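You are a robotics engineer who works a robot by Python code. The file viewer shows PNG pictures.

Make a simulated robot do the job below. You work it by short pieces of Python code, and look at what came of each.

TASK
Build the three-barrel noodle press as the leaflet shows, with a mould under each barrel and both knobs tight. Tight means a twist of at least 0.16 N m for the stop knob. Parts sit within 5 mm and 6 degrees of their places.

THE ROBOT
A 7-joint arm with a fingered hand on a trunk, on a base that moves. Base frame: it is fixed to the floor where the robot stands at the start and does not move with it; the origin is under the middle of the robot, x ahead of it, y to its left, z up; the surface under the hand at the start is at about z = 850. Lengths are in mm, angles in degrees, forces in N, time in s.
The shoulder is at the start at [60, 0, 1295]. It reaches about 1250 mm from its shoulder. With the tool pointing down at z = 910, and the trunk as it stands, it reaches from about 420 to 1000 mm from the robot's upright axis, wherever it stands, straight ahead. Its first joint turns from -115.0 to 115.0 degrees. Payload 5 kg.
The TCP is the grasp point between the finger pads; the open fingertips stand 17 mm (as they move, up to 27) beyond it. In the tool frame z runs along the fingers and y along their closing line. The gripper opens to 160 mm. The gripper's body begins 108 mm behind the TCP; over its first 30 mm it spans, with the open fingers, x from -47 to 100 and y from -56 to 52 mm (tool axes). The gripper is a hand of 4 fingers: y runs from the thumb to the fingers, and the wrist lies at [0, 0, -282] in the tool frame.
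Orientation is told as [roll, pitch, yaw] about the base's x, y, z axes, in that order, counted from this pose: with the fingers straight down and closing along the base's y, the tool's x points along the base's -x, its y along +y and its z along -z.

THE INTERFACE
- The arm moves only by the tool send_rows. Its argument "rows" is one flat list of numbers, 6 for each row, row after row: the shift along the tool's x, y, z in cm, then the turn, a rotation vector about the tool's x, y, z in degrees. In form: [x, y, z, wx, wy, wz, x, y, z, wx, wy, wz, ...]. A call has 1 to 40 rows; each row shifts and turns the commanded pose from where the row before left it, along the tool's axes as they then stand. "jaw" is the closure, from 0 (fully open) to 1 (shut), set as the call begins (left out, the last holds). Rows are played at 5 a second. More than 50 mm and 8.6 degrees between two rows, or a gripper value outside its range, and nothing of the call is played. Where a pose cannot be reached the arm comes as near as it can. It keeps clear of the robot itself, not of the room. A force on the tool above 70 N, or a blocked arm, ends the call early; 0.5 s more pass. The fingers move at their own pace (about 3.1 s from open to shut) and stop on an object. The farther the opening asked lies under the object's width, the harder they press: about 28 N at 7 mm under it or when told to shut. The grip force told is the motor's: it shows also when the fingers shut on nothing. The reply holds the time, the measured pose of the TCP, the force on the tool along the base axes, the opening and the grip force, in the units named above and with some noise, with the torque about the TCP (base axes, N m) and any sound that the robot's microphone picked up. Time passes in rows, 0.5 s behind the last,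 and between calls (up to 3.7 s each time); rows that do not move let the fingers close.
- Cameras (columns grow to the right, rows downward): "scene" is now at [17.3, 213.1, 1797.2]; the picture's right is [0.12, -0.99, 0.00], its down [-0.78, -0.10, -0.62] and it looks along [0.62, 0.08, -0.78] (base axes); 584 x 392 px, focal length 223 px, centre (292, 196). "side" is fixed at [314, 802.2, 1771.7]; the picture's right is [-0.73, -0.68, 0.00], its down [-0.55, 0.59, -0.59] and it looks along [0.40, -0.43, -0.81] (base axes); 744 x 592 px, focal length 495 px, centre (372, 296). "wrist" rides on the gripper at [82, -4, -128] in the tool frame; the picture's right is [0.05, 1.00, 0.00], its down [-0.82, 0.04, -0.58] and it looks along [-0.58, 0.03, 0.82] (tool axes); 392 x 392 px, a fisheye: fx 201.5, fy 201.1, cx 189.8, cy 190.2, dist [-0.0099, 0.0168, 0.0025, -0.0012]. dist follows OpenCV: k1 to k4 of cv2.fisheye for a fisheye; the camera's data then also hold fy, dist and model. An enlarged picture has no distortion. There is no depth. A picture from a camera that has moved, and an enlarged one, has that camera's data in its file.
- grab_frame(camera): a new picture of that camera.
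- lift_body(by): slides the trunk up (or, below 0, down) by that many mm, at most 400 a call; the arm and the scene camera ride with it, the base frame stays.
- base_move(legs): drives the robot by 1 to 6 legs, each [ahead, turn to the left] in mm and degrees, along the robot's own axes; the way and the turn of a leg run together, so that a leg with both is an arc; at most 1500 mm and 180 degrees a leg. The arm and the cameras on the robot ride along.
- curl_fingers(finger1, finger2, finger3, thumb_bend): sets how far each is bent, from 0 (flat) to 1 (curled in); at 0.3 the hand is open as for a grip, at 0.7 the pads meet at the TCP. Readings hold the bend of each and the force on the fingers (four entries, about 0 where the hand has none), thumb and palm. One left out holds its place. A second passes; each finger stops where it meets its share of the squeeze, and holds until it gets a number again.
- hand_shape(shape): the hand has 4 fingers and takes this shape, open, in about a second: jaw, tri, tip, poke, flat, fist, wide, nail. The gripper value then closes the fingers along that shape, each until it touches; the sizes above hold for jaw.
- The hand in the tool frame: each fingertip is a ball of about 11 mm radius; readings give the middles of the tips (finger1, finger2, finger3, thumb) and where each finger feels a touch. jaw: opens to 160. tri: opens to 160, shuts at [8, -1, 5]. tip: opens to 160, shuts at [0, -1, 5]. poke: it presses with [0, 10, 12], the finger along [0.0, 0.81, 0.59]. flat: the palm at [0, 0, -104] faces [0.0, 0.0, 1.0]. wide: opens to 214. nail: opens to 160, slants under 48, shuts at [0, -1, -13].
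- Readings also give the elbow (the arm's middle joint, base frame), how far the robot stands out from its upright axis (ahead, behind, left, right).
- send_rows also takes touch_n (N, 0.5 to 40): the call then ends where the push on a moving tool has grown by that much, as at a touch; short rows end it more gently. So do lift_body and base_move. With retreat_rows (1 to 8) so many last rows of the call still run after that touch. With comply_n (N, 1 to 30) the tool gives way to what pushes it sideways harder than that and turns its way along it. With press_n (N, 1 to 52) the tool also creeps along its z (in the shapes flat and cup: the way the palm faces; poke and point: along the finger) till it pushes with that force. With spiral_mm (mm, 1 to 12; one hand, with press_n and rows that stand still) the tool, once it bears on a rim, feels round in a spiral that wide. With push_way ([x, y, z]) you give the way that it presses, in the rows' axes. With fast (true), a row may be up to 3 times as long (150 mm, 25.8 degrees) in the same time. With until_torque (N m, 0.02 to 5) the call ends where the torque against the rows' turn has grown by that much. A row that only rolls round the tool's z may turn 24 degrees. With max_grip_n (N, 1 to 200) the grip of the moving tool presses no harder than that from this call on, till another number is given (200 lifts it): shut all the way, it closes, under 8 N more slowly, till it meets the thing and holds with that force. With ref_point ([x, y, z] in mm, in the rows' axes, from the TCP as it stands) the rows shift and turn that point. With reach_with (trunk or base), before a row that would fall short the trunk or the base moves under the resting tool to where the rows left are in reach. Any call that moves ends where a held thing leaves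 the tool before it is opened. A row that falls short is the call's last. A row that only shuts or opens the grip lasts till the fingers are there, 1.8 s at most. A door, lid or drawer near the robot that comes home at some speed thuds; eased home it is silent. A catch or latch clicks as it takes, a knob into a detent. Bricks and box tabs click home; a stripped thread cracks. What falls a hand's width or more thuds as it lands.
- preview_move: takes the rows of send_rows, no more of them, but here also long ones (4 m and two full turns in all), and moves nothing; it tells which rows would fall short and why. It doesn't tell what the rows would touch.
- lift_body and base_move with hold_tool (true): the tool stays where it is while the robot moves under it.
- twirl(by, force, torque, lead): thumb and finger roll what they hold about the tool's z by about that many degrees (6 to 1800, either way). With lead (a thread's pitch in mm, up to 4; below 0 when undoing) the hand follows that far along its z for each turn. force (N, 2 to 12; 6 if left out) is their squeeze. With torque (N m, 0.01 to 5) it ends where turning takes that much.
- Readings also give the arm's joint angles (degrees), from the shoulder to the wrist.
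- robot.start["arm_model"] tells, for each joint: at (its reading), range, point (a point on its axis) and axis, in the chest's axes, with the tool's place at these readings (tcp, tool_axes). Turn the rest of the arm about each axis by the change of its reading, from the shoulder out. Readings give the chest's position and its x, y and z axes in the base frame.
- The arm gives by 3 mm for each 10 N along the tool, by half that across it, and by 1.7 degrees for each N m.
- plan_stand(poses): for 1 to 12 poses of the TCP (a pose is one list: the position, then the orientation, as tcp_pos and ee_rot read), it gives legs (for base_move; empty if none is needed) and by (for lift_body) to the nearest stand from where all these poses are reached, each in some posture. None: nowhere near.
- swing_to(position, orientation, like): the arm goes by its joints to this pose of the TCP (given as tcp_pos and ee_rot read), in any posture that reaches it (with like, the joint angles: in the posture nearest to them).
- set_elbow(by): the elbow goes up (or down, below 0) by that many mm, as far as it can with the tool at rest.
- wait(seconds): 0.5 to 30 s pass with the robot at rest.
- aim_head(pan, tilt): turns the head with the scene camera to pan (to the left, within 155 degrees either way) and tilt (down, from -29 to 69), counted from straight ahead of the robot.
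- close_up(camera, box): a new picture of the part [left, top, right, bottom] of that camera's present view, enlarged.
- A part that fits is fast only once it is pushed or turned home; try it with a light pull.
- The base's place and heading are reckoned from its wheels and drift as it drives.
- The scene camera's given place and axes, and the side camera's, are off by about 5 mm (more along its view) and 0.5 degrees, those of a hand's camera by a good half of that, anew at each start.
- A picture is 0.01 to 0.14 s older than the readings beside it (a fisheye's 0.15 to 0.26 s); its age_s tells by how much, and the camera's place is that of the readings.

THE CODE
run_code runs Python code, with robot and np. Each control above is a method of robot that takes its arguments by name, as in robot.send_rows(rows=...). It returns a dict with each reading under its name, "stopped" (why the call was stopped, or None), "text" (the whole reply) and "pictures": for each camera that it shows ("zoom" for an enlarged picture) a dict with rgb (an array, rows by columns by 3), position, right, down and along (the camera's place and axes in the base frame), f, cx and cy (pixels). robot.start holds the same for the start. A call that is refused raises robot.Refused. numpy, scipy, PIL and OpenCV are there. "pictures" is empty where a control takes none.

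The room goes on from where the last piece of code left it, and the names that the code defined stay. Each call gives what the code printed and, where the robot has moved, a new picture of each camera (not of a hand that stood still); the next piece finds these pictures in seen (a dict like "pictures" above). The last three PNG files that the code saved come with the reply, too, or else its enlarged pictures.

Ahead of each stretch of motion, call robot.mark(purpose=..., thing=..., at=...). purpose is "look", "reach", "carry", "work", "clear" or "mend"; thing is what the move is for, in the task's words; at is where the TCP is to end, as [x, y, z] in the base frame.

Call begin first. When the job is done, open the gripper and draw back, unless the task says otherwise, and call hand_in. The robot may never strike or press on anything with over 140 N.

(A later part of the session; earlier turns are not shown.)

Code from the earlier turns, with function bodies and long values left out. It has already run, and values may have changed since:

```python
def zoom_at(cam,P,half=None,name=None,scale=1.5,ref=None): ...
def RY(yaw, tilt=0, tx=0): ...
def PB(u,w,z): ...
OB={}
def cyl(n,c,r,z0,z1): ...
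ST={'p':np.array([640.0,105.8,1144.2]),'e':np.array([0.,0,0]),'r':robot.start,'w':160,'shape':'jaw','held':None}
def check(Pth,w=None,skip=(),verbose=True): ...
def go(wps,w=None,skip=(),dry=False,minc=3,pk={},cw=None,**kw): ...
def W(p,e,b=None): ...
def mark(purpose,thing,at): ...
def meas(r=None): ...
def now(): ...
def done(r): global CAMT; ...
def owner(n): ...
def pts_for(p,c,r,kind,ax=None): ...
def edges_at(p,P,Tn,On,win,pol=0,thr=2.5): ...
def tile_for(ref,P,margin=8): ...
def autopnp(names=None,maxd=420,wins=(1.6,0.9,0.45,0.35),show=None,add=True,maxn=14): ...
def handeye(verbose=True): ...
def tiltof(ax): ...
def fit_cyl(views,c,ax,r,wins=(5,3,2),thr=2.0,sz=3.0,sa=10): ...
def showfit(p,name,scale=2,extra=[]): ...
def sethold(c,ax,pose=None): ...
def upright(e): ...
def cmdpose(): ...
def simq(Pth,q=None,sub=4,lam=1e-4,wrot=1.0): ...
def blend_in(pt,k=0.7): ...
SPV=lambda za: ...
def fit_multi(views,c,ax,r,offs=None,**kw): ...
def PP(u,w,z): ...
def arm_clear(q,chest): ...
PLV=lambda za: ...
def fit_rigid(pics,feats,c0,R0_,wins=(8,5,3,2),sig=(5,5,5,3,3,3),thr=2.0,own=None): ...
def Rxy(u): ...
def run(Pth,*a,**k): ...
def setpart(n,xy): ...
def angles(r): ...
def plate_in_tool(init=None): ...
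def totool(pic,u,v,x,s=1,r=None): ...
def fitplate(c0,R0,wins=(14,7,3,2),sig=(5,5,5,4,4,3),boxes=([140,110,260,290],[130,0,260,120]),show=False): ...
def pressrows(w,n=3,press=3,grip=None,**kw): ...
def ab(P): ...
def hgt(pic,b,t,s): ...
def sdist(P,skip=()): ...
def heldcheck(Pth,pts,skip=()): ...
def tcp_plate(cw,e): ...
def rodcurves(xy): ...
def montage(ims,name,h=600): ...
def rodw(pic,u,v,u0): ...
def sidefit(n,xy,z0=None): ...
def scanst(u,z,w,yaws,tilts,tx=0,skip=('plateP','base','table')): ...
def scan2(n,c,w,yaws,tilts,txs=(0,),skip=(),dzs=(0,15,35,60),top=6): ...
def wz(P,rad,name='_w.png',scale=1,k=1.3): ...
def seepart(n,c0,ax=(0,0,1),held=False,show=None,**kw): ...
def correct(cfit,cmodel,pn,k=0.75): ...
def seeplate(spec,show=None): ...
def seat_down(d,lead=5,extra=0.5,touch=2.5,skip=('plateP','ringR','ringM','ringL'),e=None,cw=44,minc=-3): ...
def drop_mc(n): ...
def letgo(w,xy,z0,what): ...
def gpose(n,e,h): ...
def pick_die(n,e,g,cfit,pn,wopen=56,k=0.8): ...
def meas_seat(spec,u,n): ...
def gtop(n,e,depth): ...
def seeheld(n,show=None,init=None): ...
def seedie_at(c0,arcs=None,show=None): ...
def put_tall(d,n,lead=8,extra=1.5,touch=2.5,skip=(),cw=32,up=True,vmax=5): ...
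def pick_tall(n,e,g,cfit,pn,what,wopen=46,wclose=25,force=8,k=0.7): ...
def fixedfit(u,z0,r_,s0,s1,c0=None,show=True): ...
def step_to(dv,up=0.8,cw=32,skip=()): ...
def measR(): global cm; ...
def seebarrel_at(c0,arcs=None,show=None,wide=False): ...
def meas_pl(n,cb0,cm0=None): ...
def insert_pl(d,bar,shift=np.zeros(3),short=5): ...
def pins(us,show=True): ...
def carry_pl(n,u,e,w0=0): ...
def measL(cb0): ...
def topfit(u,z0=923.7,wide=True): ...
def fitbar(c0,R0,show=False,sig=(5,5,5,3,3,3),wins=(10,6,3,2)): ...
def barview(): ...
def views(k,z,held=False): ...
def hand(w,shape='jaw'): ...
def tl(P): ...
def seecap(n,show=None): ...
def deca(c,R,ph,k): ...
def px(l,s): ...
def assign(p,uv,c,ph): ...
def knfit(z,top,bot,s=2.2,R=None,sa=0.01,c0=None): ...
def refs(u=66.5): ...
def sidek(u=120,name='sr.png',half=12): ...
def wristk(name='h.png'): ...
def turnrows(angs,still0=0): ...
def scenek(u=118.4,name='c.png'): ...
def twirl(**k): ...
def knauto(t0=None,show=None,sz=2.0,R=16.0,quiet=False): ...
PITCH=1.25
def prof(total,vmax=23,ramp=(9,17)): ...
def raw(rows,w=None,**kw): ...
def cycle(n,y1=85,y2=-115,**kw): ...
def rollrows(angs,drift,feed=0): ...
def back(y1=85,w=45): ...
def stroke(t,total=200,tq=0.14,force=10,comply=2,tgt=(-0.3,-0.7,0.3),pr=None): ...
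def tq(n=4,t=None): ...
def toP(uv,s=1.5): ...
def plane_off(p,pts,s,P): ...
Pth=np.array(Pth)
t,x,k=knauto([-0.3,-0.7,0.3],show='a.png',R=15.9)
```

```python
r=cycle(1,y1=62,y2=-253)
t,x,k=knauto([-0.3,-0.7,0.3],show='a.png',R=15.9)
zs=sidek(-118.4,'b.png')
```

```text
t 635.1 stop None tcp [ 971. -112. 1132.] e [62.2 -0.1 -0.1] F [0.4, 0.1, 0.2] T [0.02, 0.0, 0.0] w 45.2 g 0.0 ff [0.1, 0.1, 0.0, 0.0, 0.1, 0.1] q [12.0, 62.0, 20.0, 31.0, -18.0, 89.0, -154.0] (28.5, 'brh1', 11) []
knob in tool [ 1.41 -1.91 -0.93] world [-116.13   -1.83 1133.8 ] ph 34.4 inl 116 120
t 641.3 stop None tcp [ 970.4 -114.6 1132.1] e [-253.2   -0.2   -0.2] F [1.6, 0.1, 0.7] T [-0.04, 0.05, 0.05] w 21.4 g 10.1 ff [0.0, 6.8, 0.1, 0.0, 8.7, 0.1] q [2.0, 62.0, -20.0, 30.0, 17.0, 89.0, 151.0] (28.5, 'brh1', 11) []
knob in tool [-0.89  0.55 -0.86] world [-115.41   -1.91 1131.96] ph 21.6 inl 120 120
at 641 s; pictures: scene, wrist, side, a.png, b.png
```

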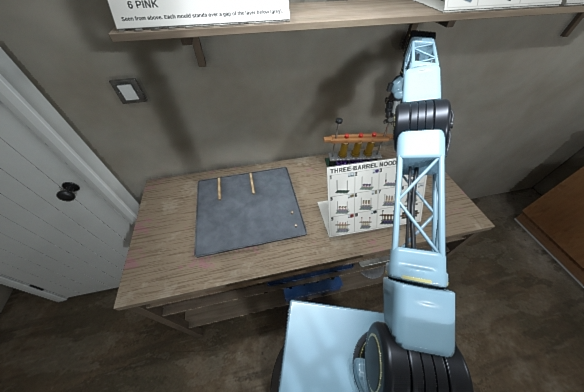

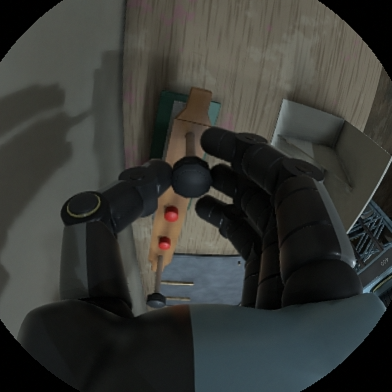

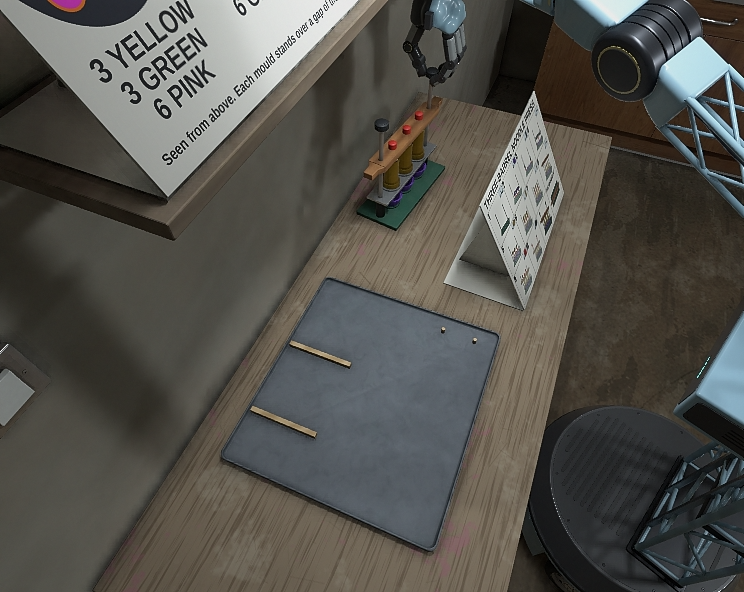

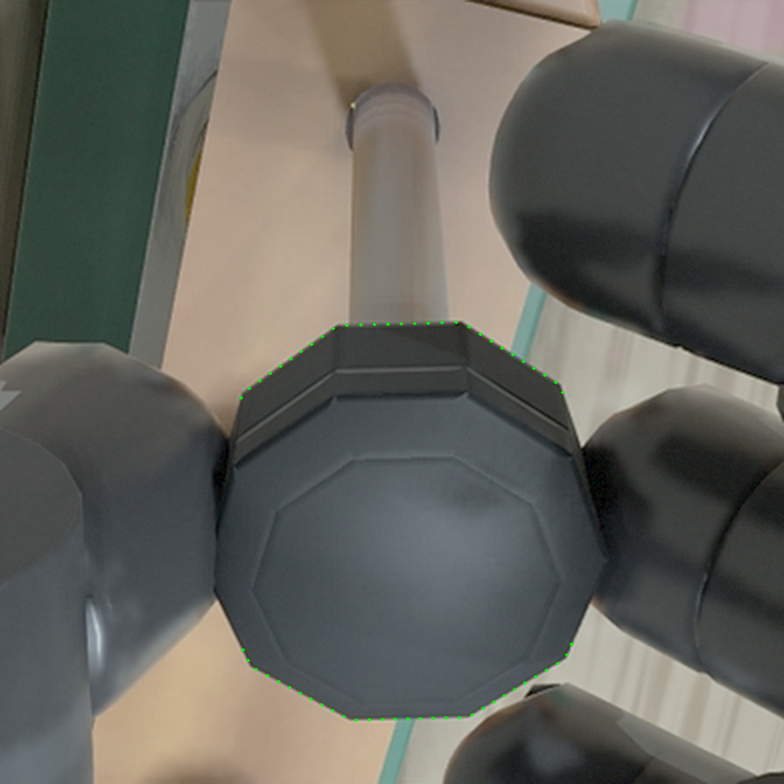

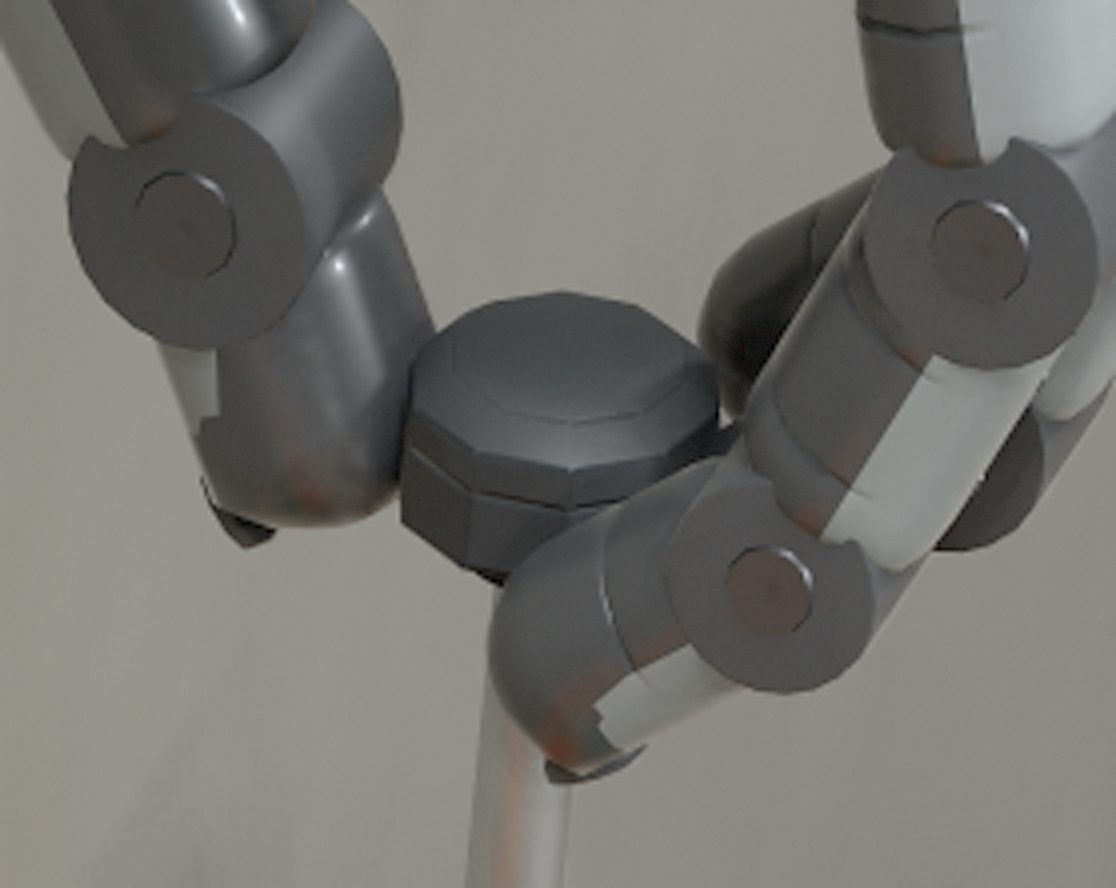

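```python
r=cycle(1,y1=62,y2=-253)
t,x,k=knauto([-0.3,-0.7,0.3],show='a.png',R=15.9)
zs=sidek(-118.4,'b.png')
```

```text
t 646.6 stop None tcp [ 971.8 -111.2 1131.9] e [62.5 -0.2 -0. ] F [0.9, 0.6, 0.3] T [0.01, 0.0, 0.01] w 45.2 g 0.1 ff [0.1, 0.1, 0.1, 0.0, 0.0, 0.0] q [12.0, 63.0, 20.0, 29.0, -18.0, 90.0, -155.0] (27.7, 'brh1', 11) []
knob in tool [ 1.97 -0.76  0.7 ] world [-114.06   -1.93 1132.24] ph 24.0 inl 117 120
t 652.9 stop None tcp [ 971.5 -113.8 1130.5] e [-253.7   -0.1   -0.2] F [4.5, 1.1, 0.3] T [-0.01, 0.03, 0.03] w 23.8 g 10.0 ff [0.1, 5.1, 0.1, 0.1, 9.0, 0.1] q [2.0, 62.0, -21.0, 30.0, 18.0, 89.0, 152.0] (29.4, 'brh1', 11) []
knob in tool [ 0.24  1.03 -0.49] world [-115.36   -1.47 1131.01] ph 30.6 inl 120 120
at 653 s; pictures: scene, wrist, side, a.png, b.png
```

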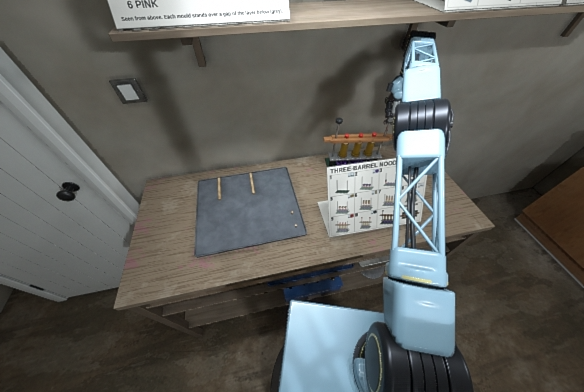

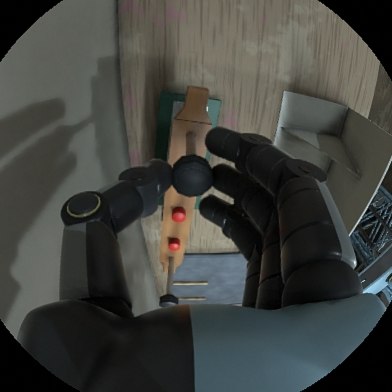

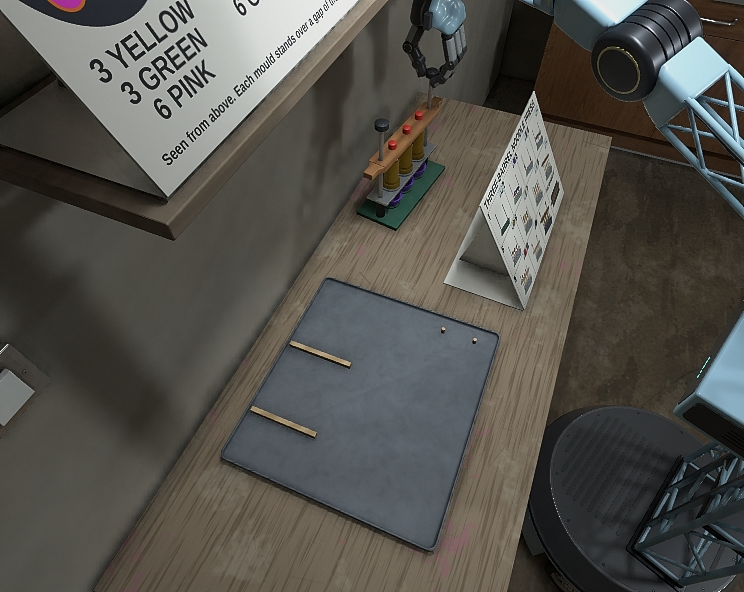

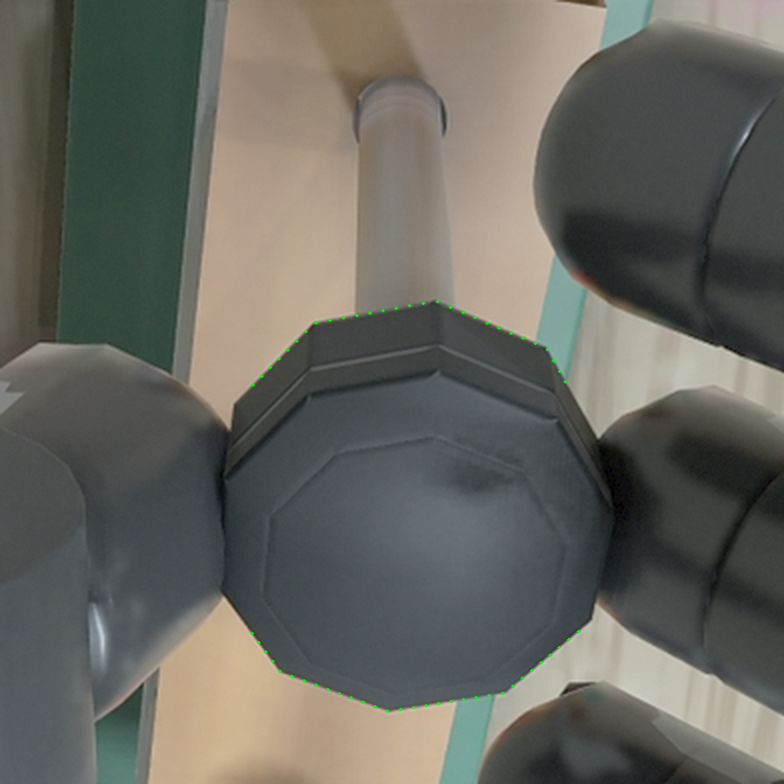

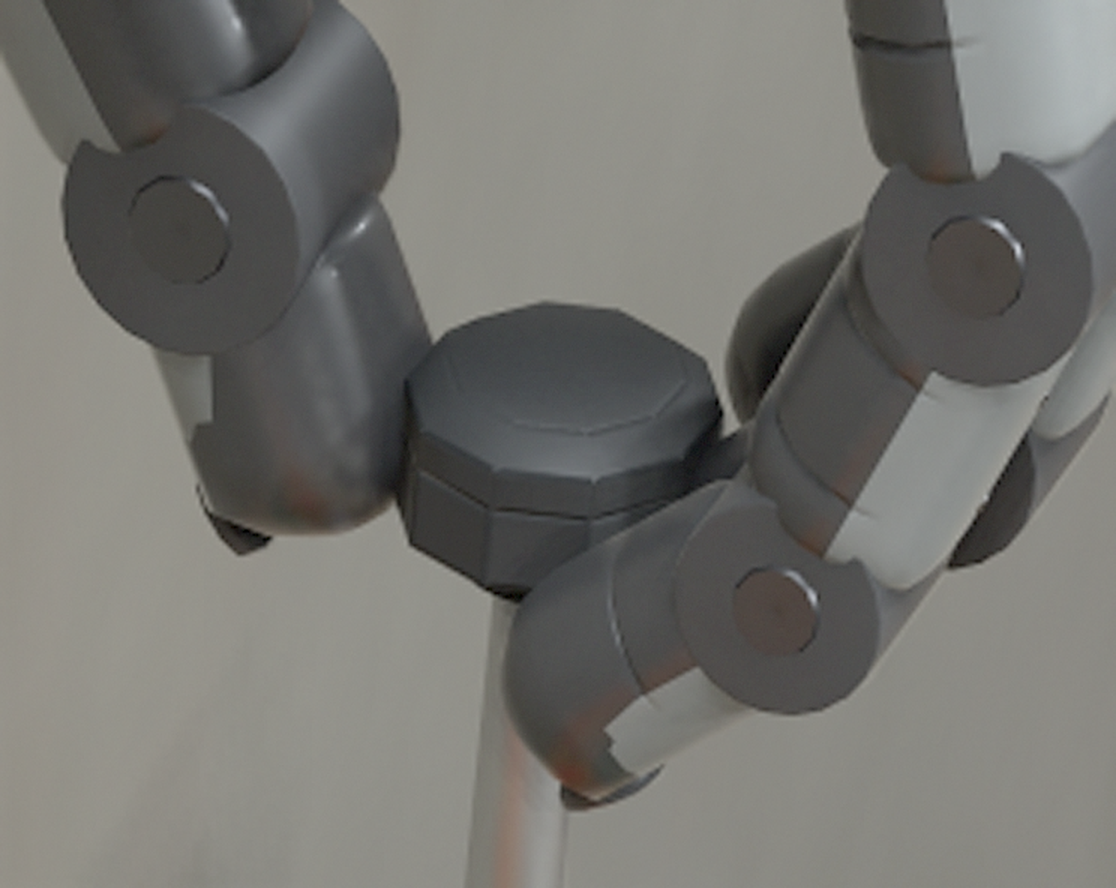

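```python
r=back(62)
t,x,k=knauto([0,-.6,0.3],R=15.9)
if k>85 and np.abs(t-[0,-.7,.3]).max()<4:
    pr=np.array([9,17,23,23,17,12]+[9]*23+[6.])
    r=stroke(t,total=pr.sum(),tq=0.14,pr=pr)
    t,x,k=knauto([-0.3,-0.7,0.3],show='a.png',R=15.9)
    zs=sidek(-118.4,'b.png')
```

```text
t 658.8 stop None tcp [ 970.5 -112.7 1132.2] e [62.6 -0.  -0. ] F [0.1, -0.3, -0.7] T [-0.01, 0.01, -0.03] w 44.2 g 0.1 ff [0.1, 0.1, 0.0, 0.0, 0.0, 0.0] q [12.0, 62.0, 20.0, 31.0, -18.0, 88.0, -155.0] (28.8, 'brh1', 11) []
knob in tool [ 1.8  -1.59  0.01] world [-115.06   -1.12 1131.48] ph 30.7 inl 119 120
t 663.2 stop stopped in row 14: the torque grew by the amount asked; the commanded pose is now the measured one tcp [ 970.8 -121.1 1130. ] e [-85.1   0.1   0. ] F [-1.0, -2.7, 0.5] T [-0.03, -0.05, 0.09] w 22.2 g 10.1 ff [0.0, 6.1, 0.0, 0.0, 8.3, 0.0] q [8.0, 61.0, 1.0, 30.0, -1.0, 88.0, -12.0] (29.7, 'brh1', 11) []
knob in tool [ 5.28  0.97 -1.09] world [-116.32    0.04 1129.97] ph 31.8 inl 120 120
at 663 s; pictures: scene, wrist, side, a.png, b.png
```

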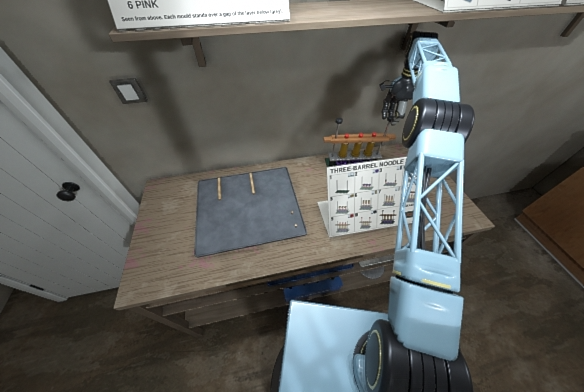

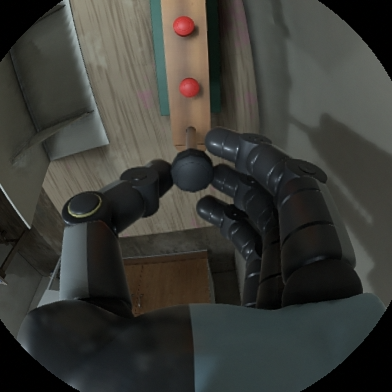

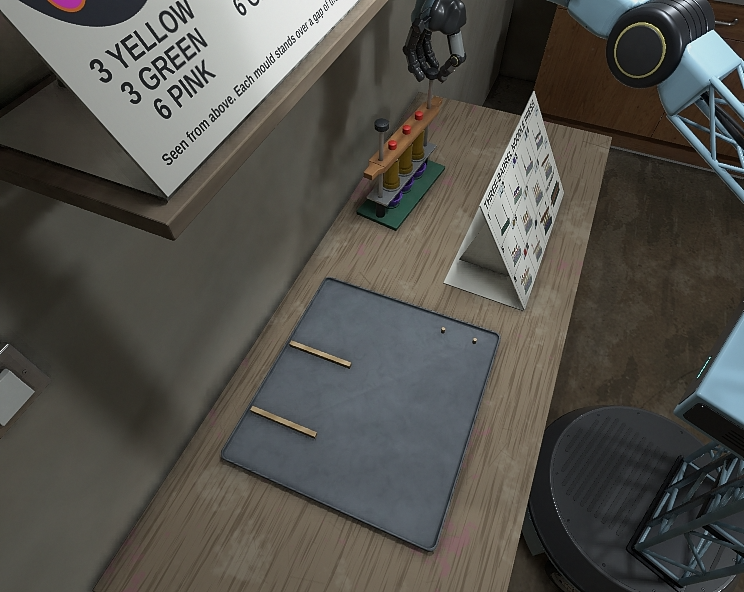

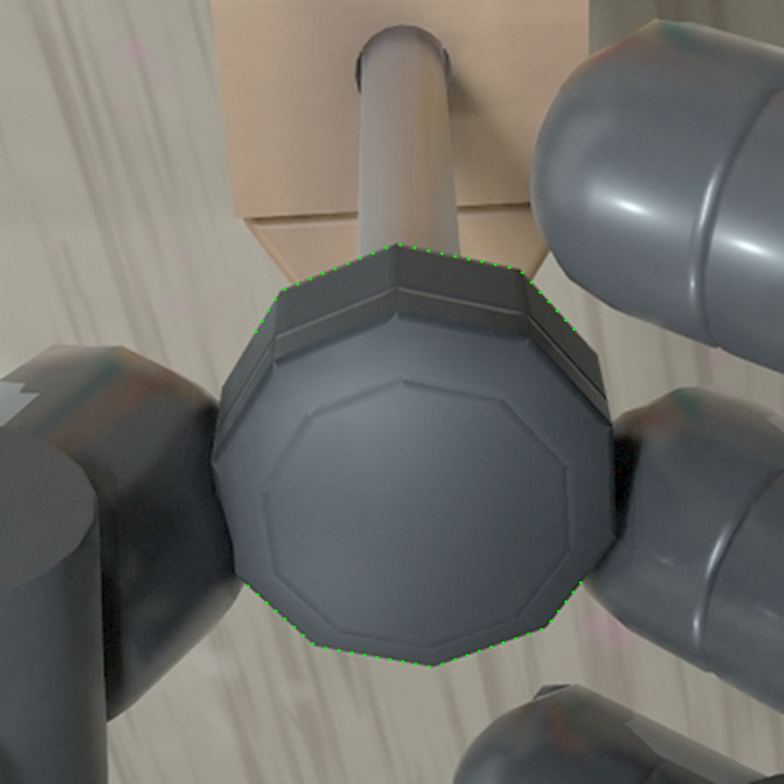

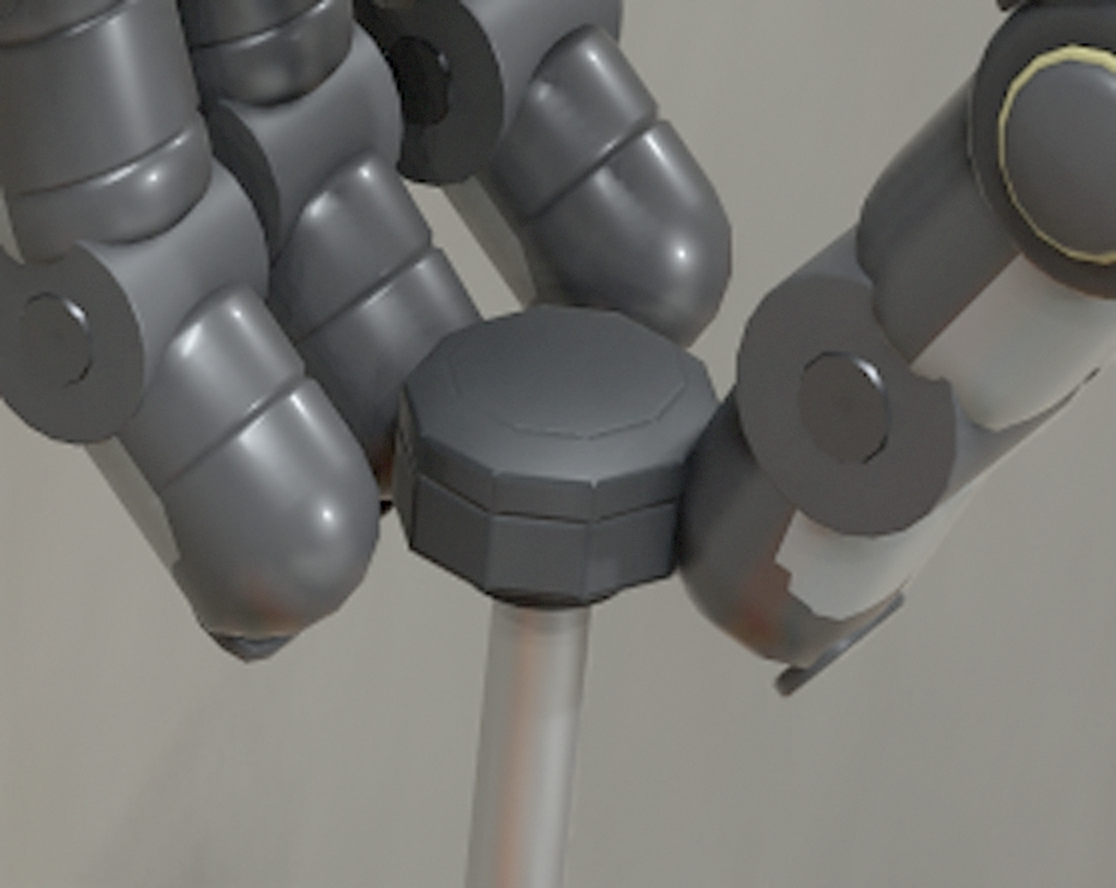

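```python
d=(np.array(t)-np.array([-0.3,-0.4,0.3]))
r=raw([np.zeros(6),np.r_[d/20,0,0,-4.5],np.r_[d/20,0,0,-4.5]],w=36)
t,x,k=knauto([-0.3,-0.7,0.3],show='a.png',R=15.9)
d=np.array(t)-np.array([-0.3,-0.4,0.3]); d=np.where(np.abs(d)<0.5,0,d)
if np.abs(d).max()<2.5:
    r=raw([np.r_[d/10,0,0,0],np.zeros(6),np.zeros(6)],w=5,max_grip_n=20)
    t,x,k=knauto([-0.3,-0.7,0.3],show='a.png',R=15.9)
    T0=tq(2,t)
```

```text
t 665.0 stop None tcp [ 971.5 -113.1 1129.8] e [-75.6   0.2   0.1] F [0.0, 1.1, 0.0] T [0.0, 0.01, -0.02] w 36.0 g 0.2 ff [0.0, 0.0, 0.0, 0.0, 0.0, 0.1] q [8.0, 62.0, 2.0, 30.0, -2.0, 88.0, -21.0] (28.8, 'brh1', 11) []
knob in tool [-0.55  0.07  0.5 ] world [-114.98    0.95 1131.63] ph 32.7 inl 120 120
t 666.4 stop None tcp [ 969.3 -114.8 1131.2] e [-75.8   0.2   0.1] F [-7.7, 0.0, -0.6] T [0.04, -0.08, -0.04] w 22.6 g 20.1 ff [0.0, 7.5, 0.1, 0.0, 16.7, 0.1] q [8.0, 61.0, 2.0, 31.0, -2.0, 88.0, -21.0] (29.7, 'brh1', 11) []
knob in tool [-1.54  1.88 -0.68] world [-117.24   -0.41 1130.92] ph 31.5 inl 114 120
Tz [-0.02  0.02] F [-8.6 -0.8  0.1] about the knob 0.011
at 667 s; pictures: scene, wrist, side, a.png
```

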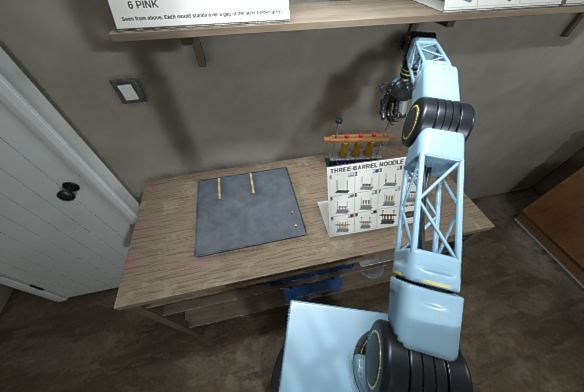

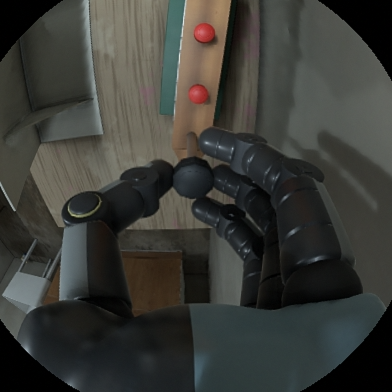

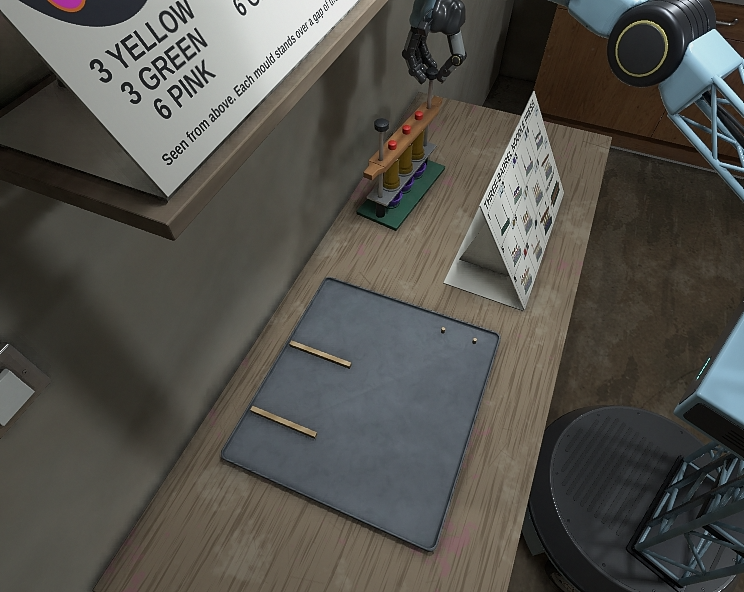

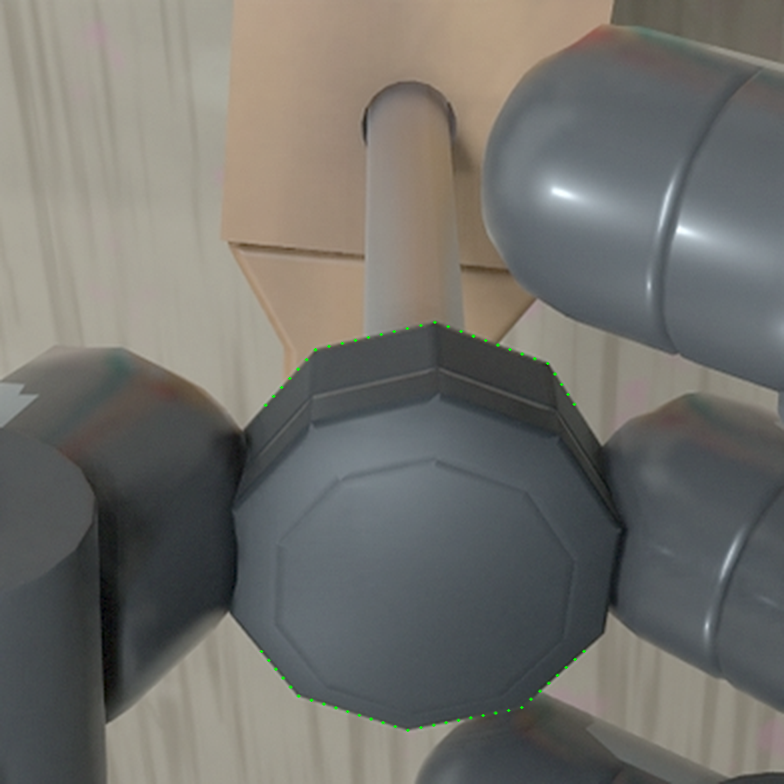

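```python
rows=[np.r_[-0.05,-0.1,0,0,0,0],np.r_[-0.03,-0.1,0,0,0,0]]+rollrows([2]*22,np.zeros(3),PITCH)
r=raw(rows,until_torque=0.18)
t,x,k=knauto([-0.3,0.5,0.],show='a.png',R=15.9)
T1=tq(4,t)
zs=sidek(-118.4,'b.png')
```

```text
t 669.4 stop stopped in row 7: the torque grew by the amount asked; the commanded pose is now the measured one tcp [ 968.  -116.3 1128.6] e [-83.5  -0.2  -0.1] F [-4.3, -1.5, -0.4] T [0.05, -0.08, 0.15] w 20.8 g 20.1 ff [0.0, 11.3, 0.1, 0.1, 15.4, 0.1] q [8.0, 60.0, 1.0, 32.0, -1.0, 87.0, -14.0] (29.9, 'brh1', 11) []
knob in tool [-0.72  3.54 -1.  ] world [-117.1     0.47 1130.14] ph 31.7 inl 111 120
Tz [0.16 0.15 0.17 0.19] F [-4.4 -0.7  0.1] about the knob 0.171
at 671 s; pictures: scene, wrist, side, a.png, b.png
```

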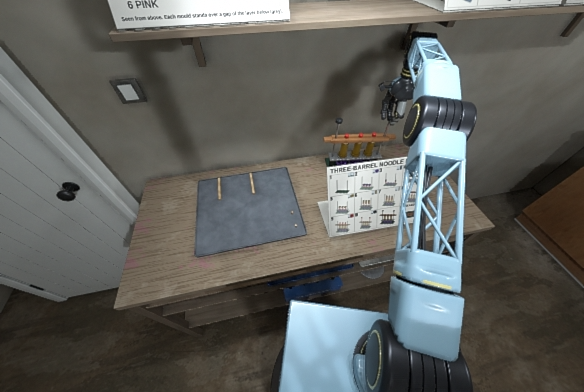

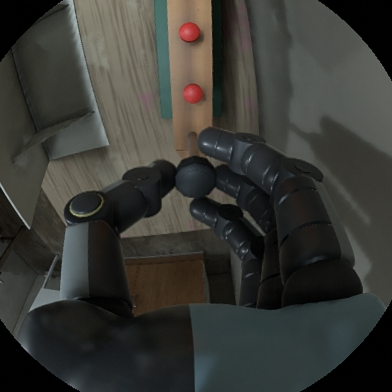

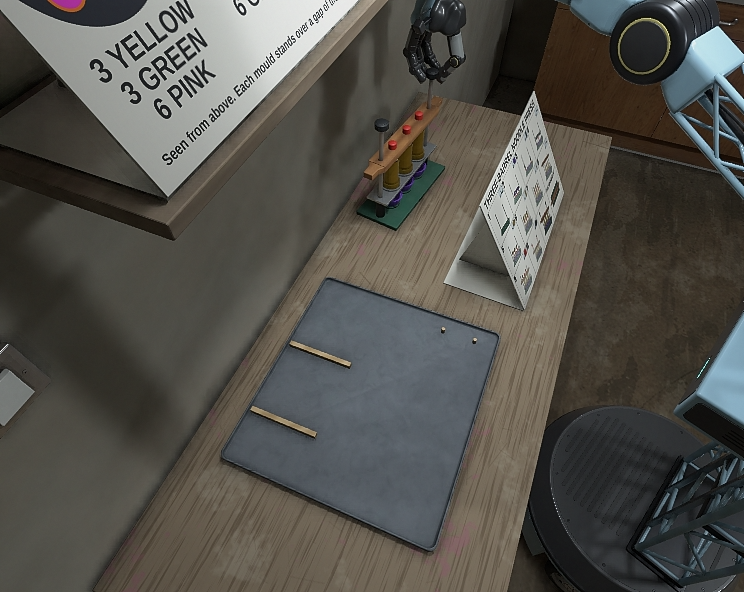

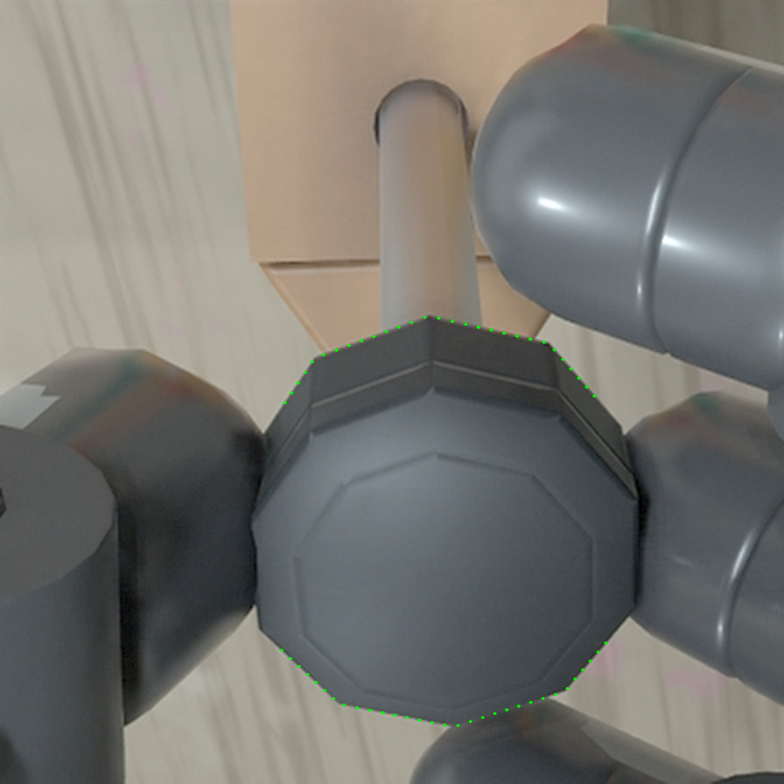

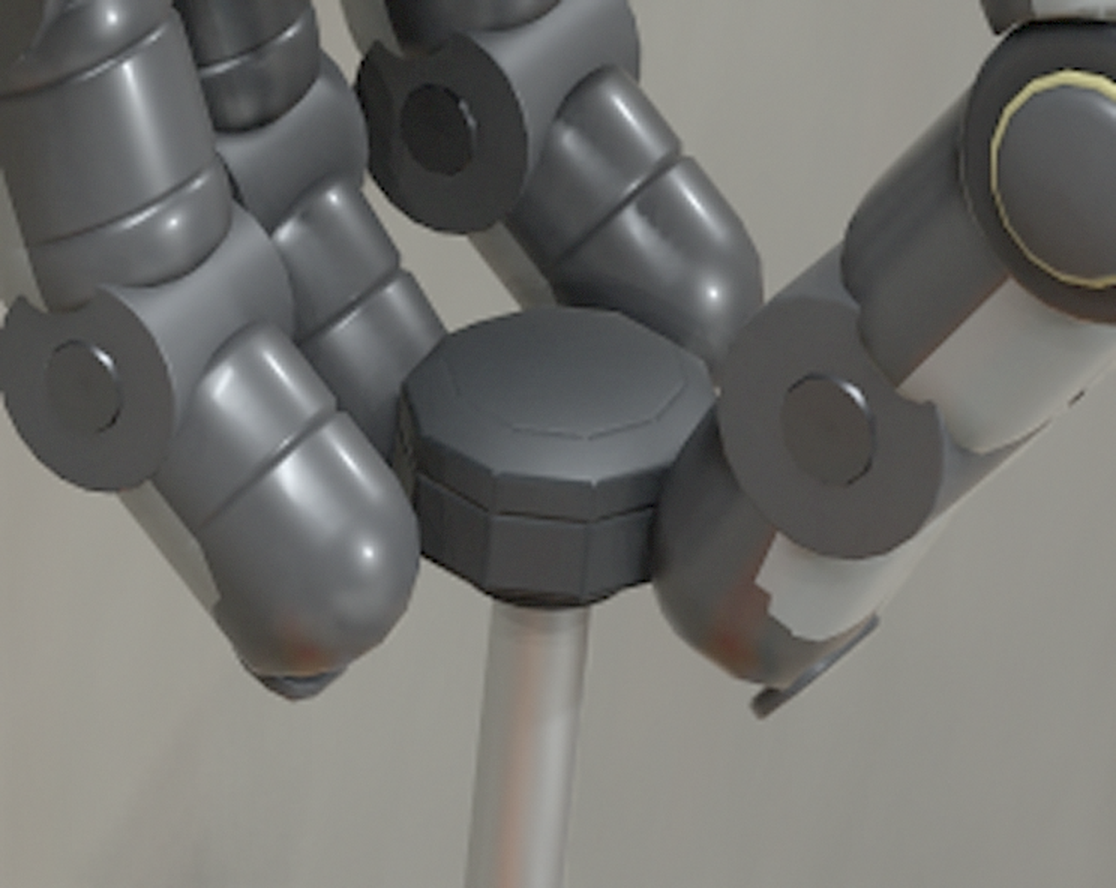

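```python
r=raw(rollrows([1,1,0.6],np.zeros(3),PITCH),until_torque=0.09)
t,x,k=knauto([-0.5,3,-0.5],show='a.png',R=15.9)
T1=tq(5,t)
```

```text
t 672.2 stop None tcp [ 968.  -116.3 1128.7] e [-85.6  -0.4  -0.2] F [-6.1, 0.1, -0.2] T [0.05, -0.07, 0.24] w 19.5 g 19.7 ff [0.0, 11.2, 0.0, 0.0, 16.2, 0.0] q [8.0, 60.0, 1.0, 32.0, -1.0, 87.0, -12.0] (30.8, 'brh1', 11) []
knob in tool [-0.58  3.59 -0.94] world [-116.49   -0.09 1130.24] ph 30.4 inl 107 120
Tz [0.18 0.19 0.17 0.18 0.19] F [-4.  -0.8  0.1] about the knob 0.186
at 675 s; pictures: scene, wrist, side, a.png
```

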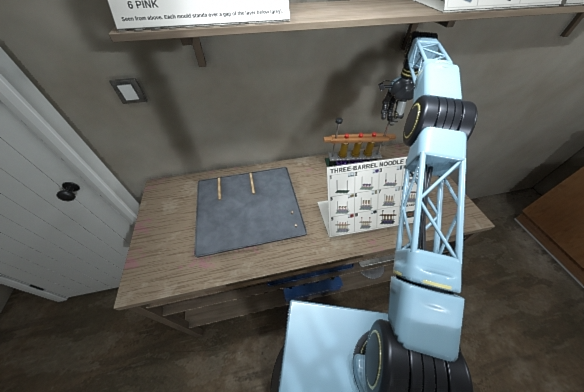

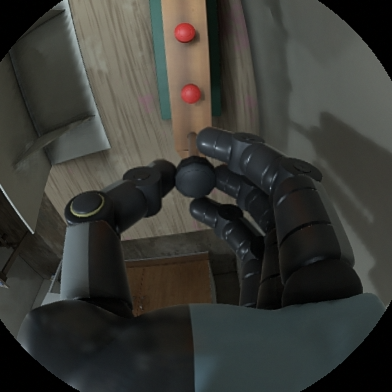

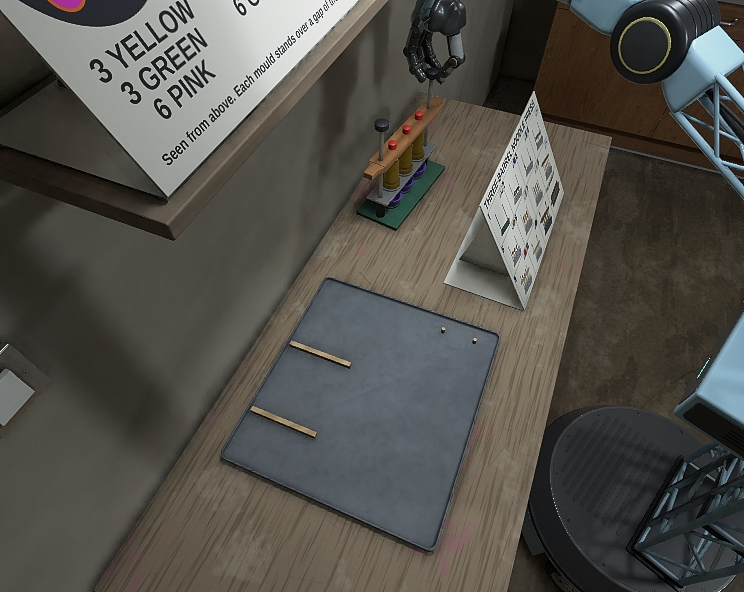

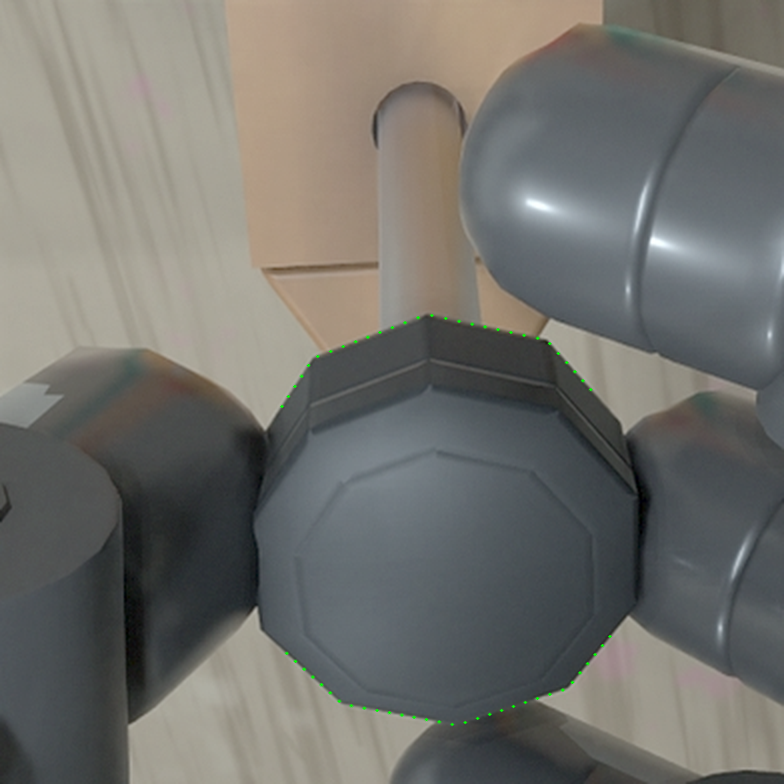

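```python
r=raw(rollrows([0.8,0.8,0.6],np.zeros(3),PITCH),until_torque=0.09)
t,x,k=knauto([-0.5,3.5,-0.8],R=15.9)
T1=tq(5,t)
print([l for l in r['text'].split('\n') if 'sound' in l or 'heard' in l])
```

```text
t 675.5 stop None tcp [ 968.  -116.2 1129. ] e [-87.8  -0.3   0. ] F [-2.5, 0.3, 1.1] T [0.06, -0.04, 0.2] w 18.2 g 20.1 ff [0.0, 12.8, 0.0, 0.0, 14.5, 0.0] q [7.0, 61.0, 1.0, 32.0, -0.0, 87.0, -9.0] (30.0, 'brh1', 11) []
knob in tool [-0.6   3.39 -1.  ] world [-115.69   -0.95 1130.42] ph 28.8 inl 108 120
Tz [0.21 0.25 0.25 0.23 0.21] F [-4.2  0.1 -0.1] about the knob 0.232
[]
at 678 s; pictures: scene, wrist, side, 2392_zoom.png
```

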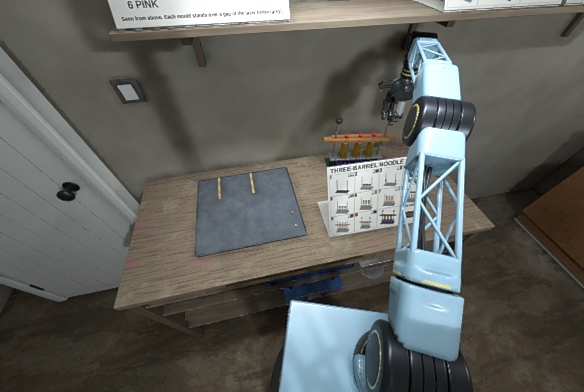

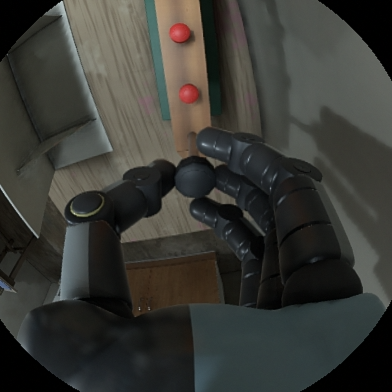

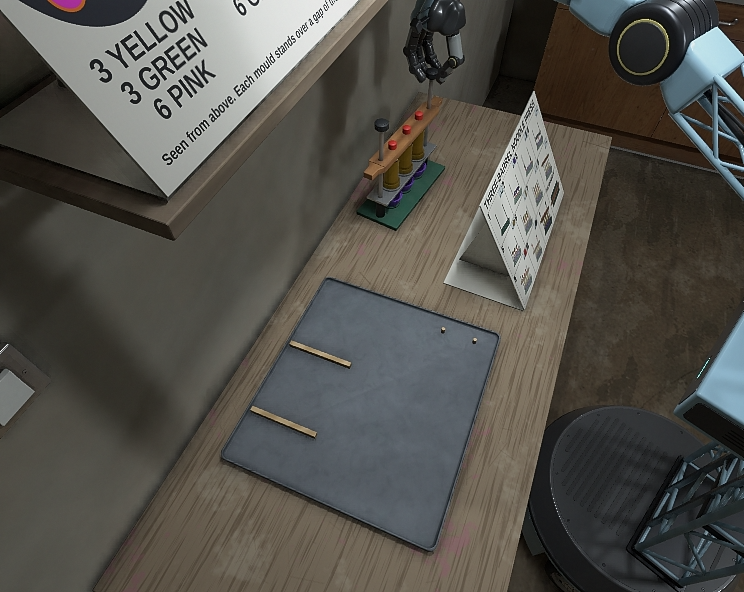

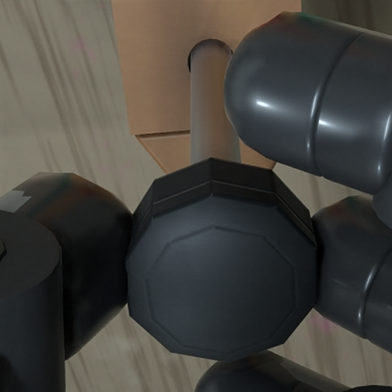

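```python
cyl('knR',(972.6,-115.6),16.3,1113,1136)
e=ST['e'].copy(); p0=ST['p'].copy(); Rr=RY(*e)
print({k:OB[k] for k in ('shelf','brh1','leaf')})
wps=[W(p0-Rr[:,0]*95+[0,0,3],e,45),W(PB(-215,-150,1138),[-88,0,0],60),W(PB(-215,-230,1200),[-88,0,0])]
Pth=go(wps,w=90,dry=True,pk=dict(vmax=35,acc=10))
print(Pth.round(0) if Pth is not None else None)
```

```text
{'shelf': ('b', array([ 876.83,  237.9 , 1511.5 ]), array([[ 0.94, -0.35,  0.  ],
       [ 0.35,  0.94,  0.  ],
       [ 0.  ,  0.  ,  1.  ]]), array([112. , 560. ,   8.5])), 'brh1': ('b', array([1016.24, -131.7 , 1495.  ]), array([[ 0.94, -0.35,  0.  ],
       [ 0.35,  0.94,  0.  ],
       [ 0.  ,  0.  ,  1.  ]]), array([108.,  13.,   9.])), 'leaf': ('b', array([628.58, -64.15, 980.86]), array([[ 0.31,  0.82,  0.48],
       [-0.95,  0.27,  0.16],
       [ 0.  , -0.51,  0.86]]), array([212.7 ,   4.  , 152.26]))}
rows 12 hand [(23.2, 'knR', 0, [0.0, 55.0, 6.0]), (23.4, 'leaf', 7, [0.0, -58.0, 4.0]), (38.8, 'brh1', 3, [0.0, 0.0, -282.0])] arm (29.2, 'brh1', 10) q_end [ 20.  32.   0.  76.  -0.  72. -22.] j7 -22 -10 ikerr 0.0001
[[ 968. -123. 1129.  -88.   -0.    0.]
 [ 969. -141. 1130.  -88.   -0.    0.]
 [ 970. -169. 1131.  -88.   -0.    0.]
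 [ 960. -202. 1132.  -88.   -0.    0.]
 [ 932. -220. 1134.  -88.   -0.    0.]
 [ 898. -229. 1135.  -88.   -0.    0.]
 [ 865. -237. 1141.  -88.   -0.    0.]
 [ 833. -244. 1153.  -88.   -0.    0.]
 [ 804. -250. 1171.  -88.   -0.    0.]
 [ 784. -254. 1187.  -88.    0.    0.]
 [ 772. -257. 1196.  -88.    0.    0.]
 [ 767. -258. 1200.  -88.    0.    0.]]
at 678 s; pictures: scene, wrist, side
```

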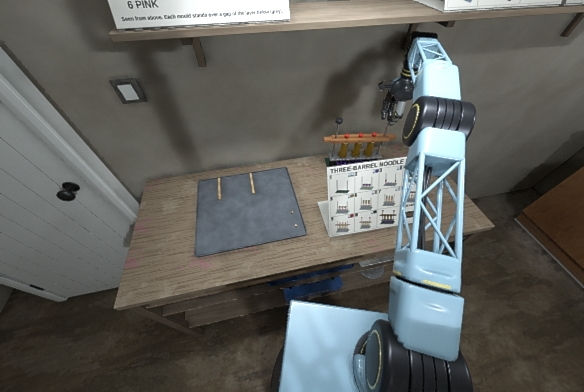

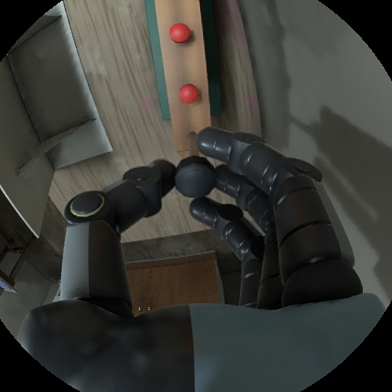

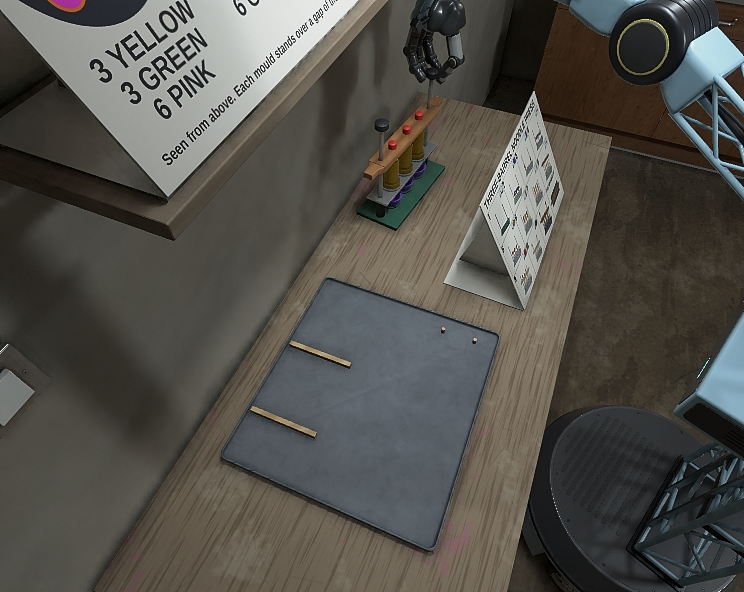

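```python
wps=[W(p0-Rr[:,0]*92+[0,0,4],e,45),W(PB(-208,-90,1145),[-88,0,0],60),W(PB(-200,-195,1195),[-88,0,0])]
Pth=go(wps,w=90,dry=True,pk=dict(vmax=35,acc=10))
c,a=check(Pth,90)
if c>20 and a>15:
    mark('clear','right knob',Pth[-1,:3])
    r=run(np.r_[[np.r_[p0,e]],Pth],90,max_grip_n=200)
    zs=zoom_at('side',PB(0,0,1000),half=85,name='b.png',scale=1.5)
    zc=zoom_at('scene',PB(0,0,1030),half=50,name='c.png',scale=2)
    zw=wz(PB(0,0,1000),190,name='a.png',scale=2.4,k=1.0)
```

```text
rows 11 hand [(23.2, 'knR', 0, [0.0, 55.0, 6.0]), (29.5, 'brh1', 5, [0.0, 0.0, -282.0]), (47.0, 'leaf', 7, [0.0, -58.0, 4.0])] arm (20.0, 'brh1', 13) q_end [ 18.  35.   0.  72.  -0.  73. -20.] j7 -20 -10 ikerr 0.0001
rows 11 hand [(23.2, 'knR', 0, [0.0, 55.0, 6.0]), (29.5, 'brh1', 5, [0.0, 0.0, -282.0]), (47.0, 'leaf', 7, [0.0, -58.0, 4.0])] arm (20.0, 'brh1', 13) q_end [ 18.  35.   0.  72.  -0.  73. -20.] j7 -20 -10 ikerr 0.0001
t 683.7 stop: None | tcp [ 798.11 -234.83 1195.56] dp [-0.54  1.05  0.56] drot [ 0.06 -0.07 -0.47] | F [-0.3, -0.3, 0.7] T [0.06, -0.03, 0.0] | w 89.8 grip 0.1
   tips [[30.6, 54.5, 6.0], [1.1, 56.5, 7.6], [-30.1, 54.6, 6.0], [-0.3, -56.9, 4.3]] ff [0.1, 0.0, 0.0, 0.1, 0.0, 0.0] q [17.7, 35.1, 0.4, 71.2, -0.3, 73.5, -19.1] chest [0.3, -0.0, 1185.4] armclear (70.9, 'shelf', 13)
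   > joints allow a turn about the tool's z of: [210.0, -170.0]
at 684 s; pictures: scene, wrist, side, b.png, c.png, a.png
```

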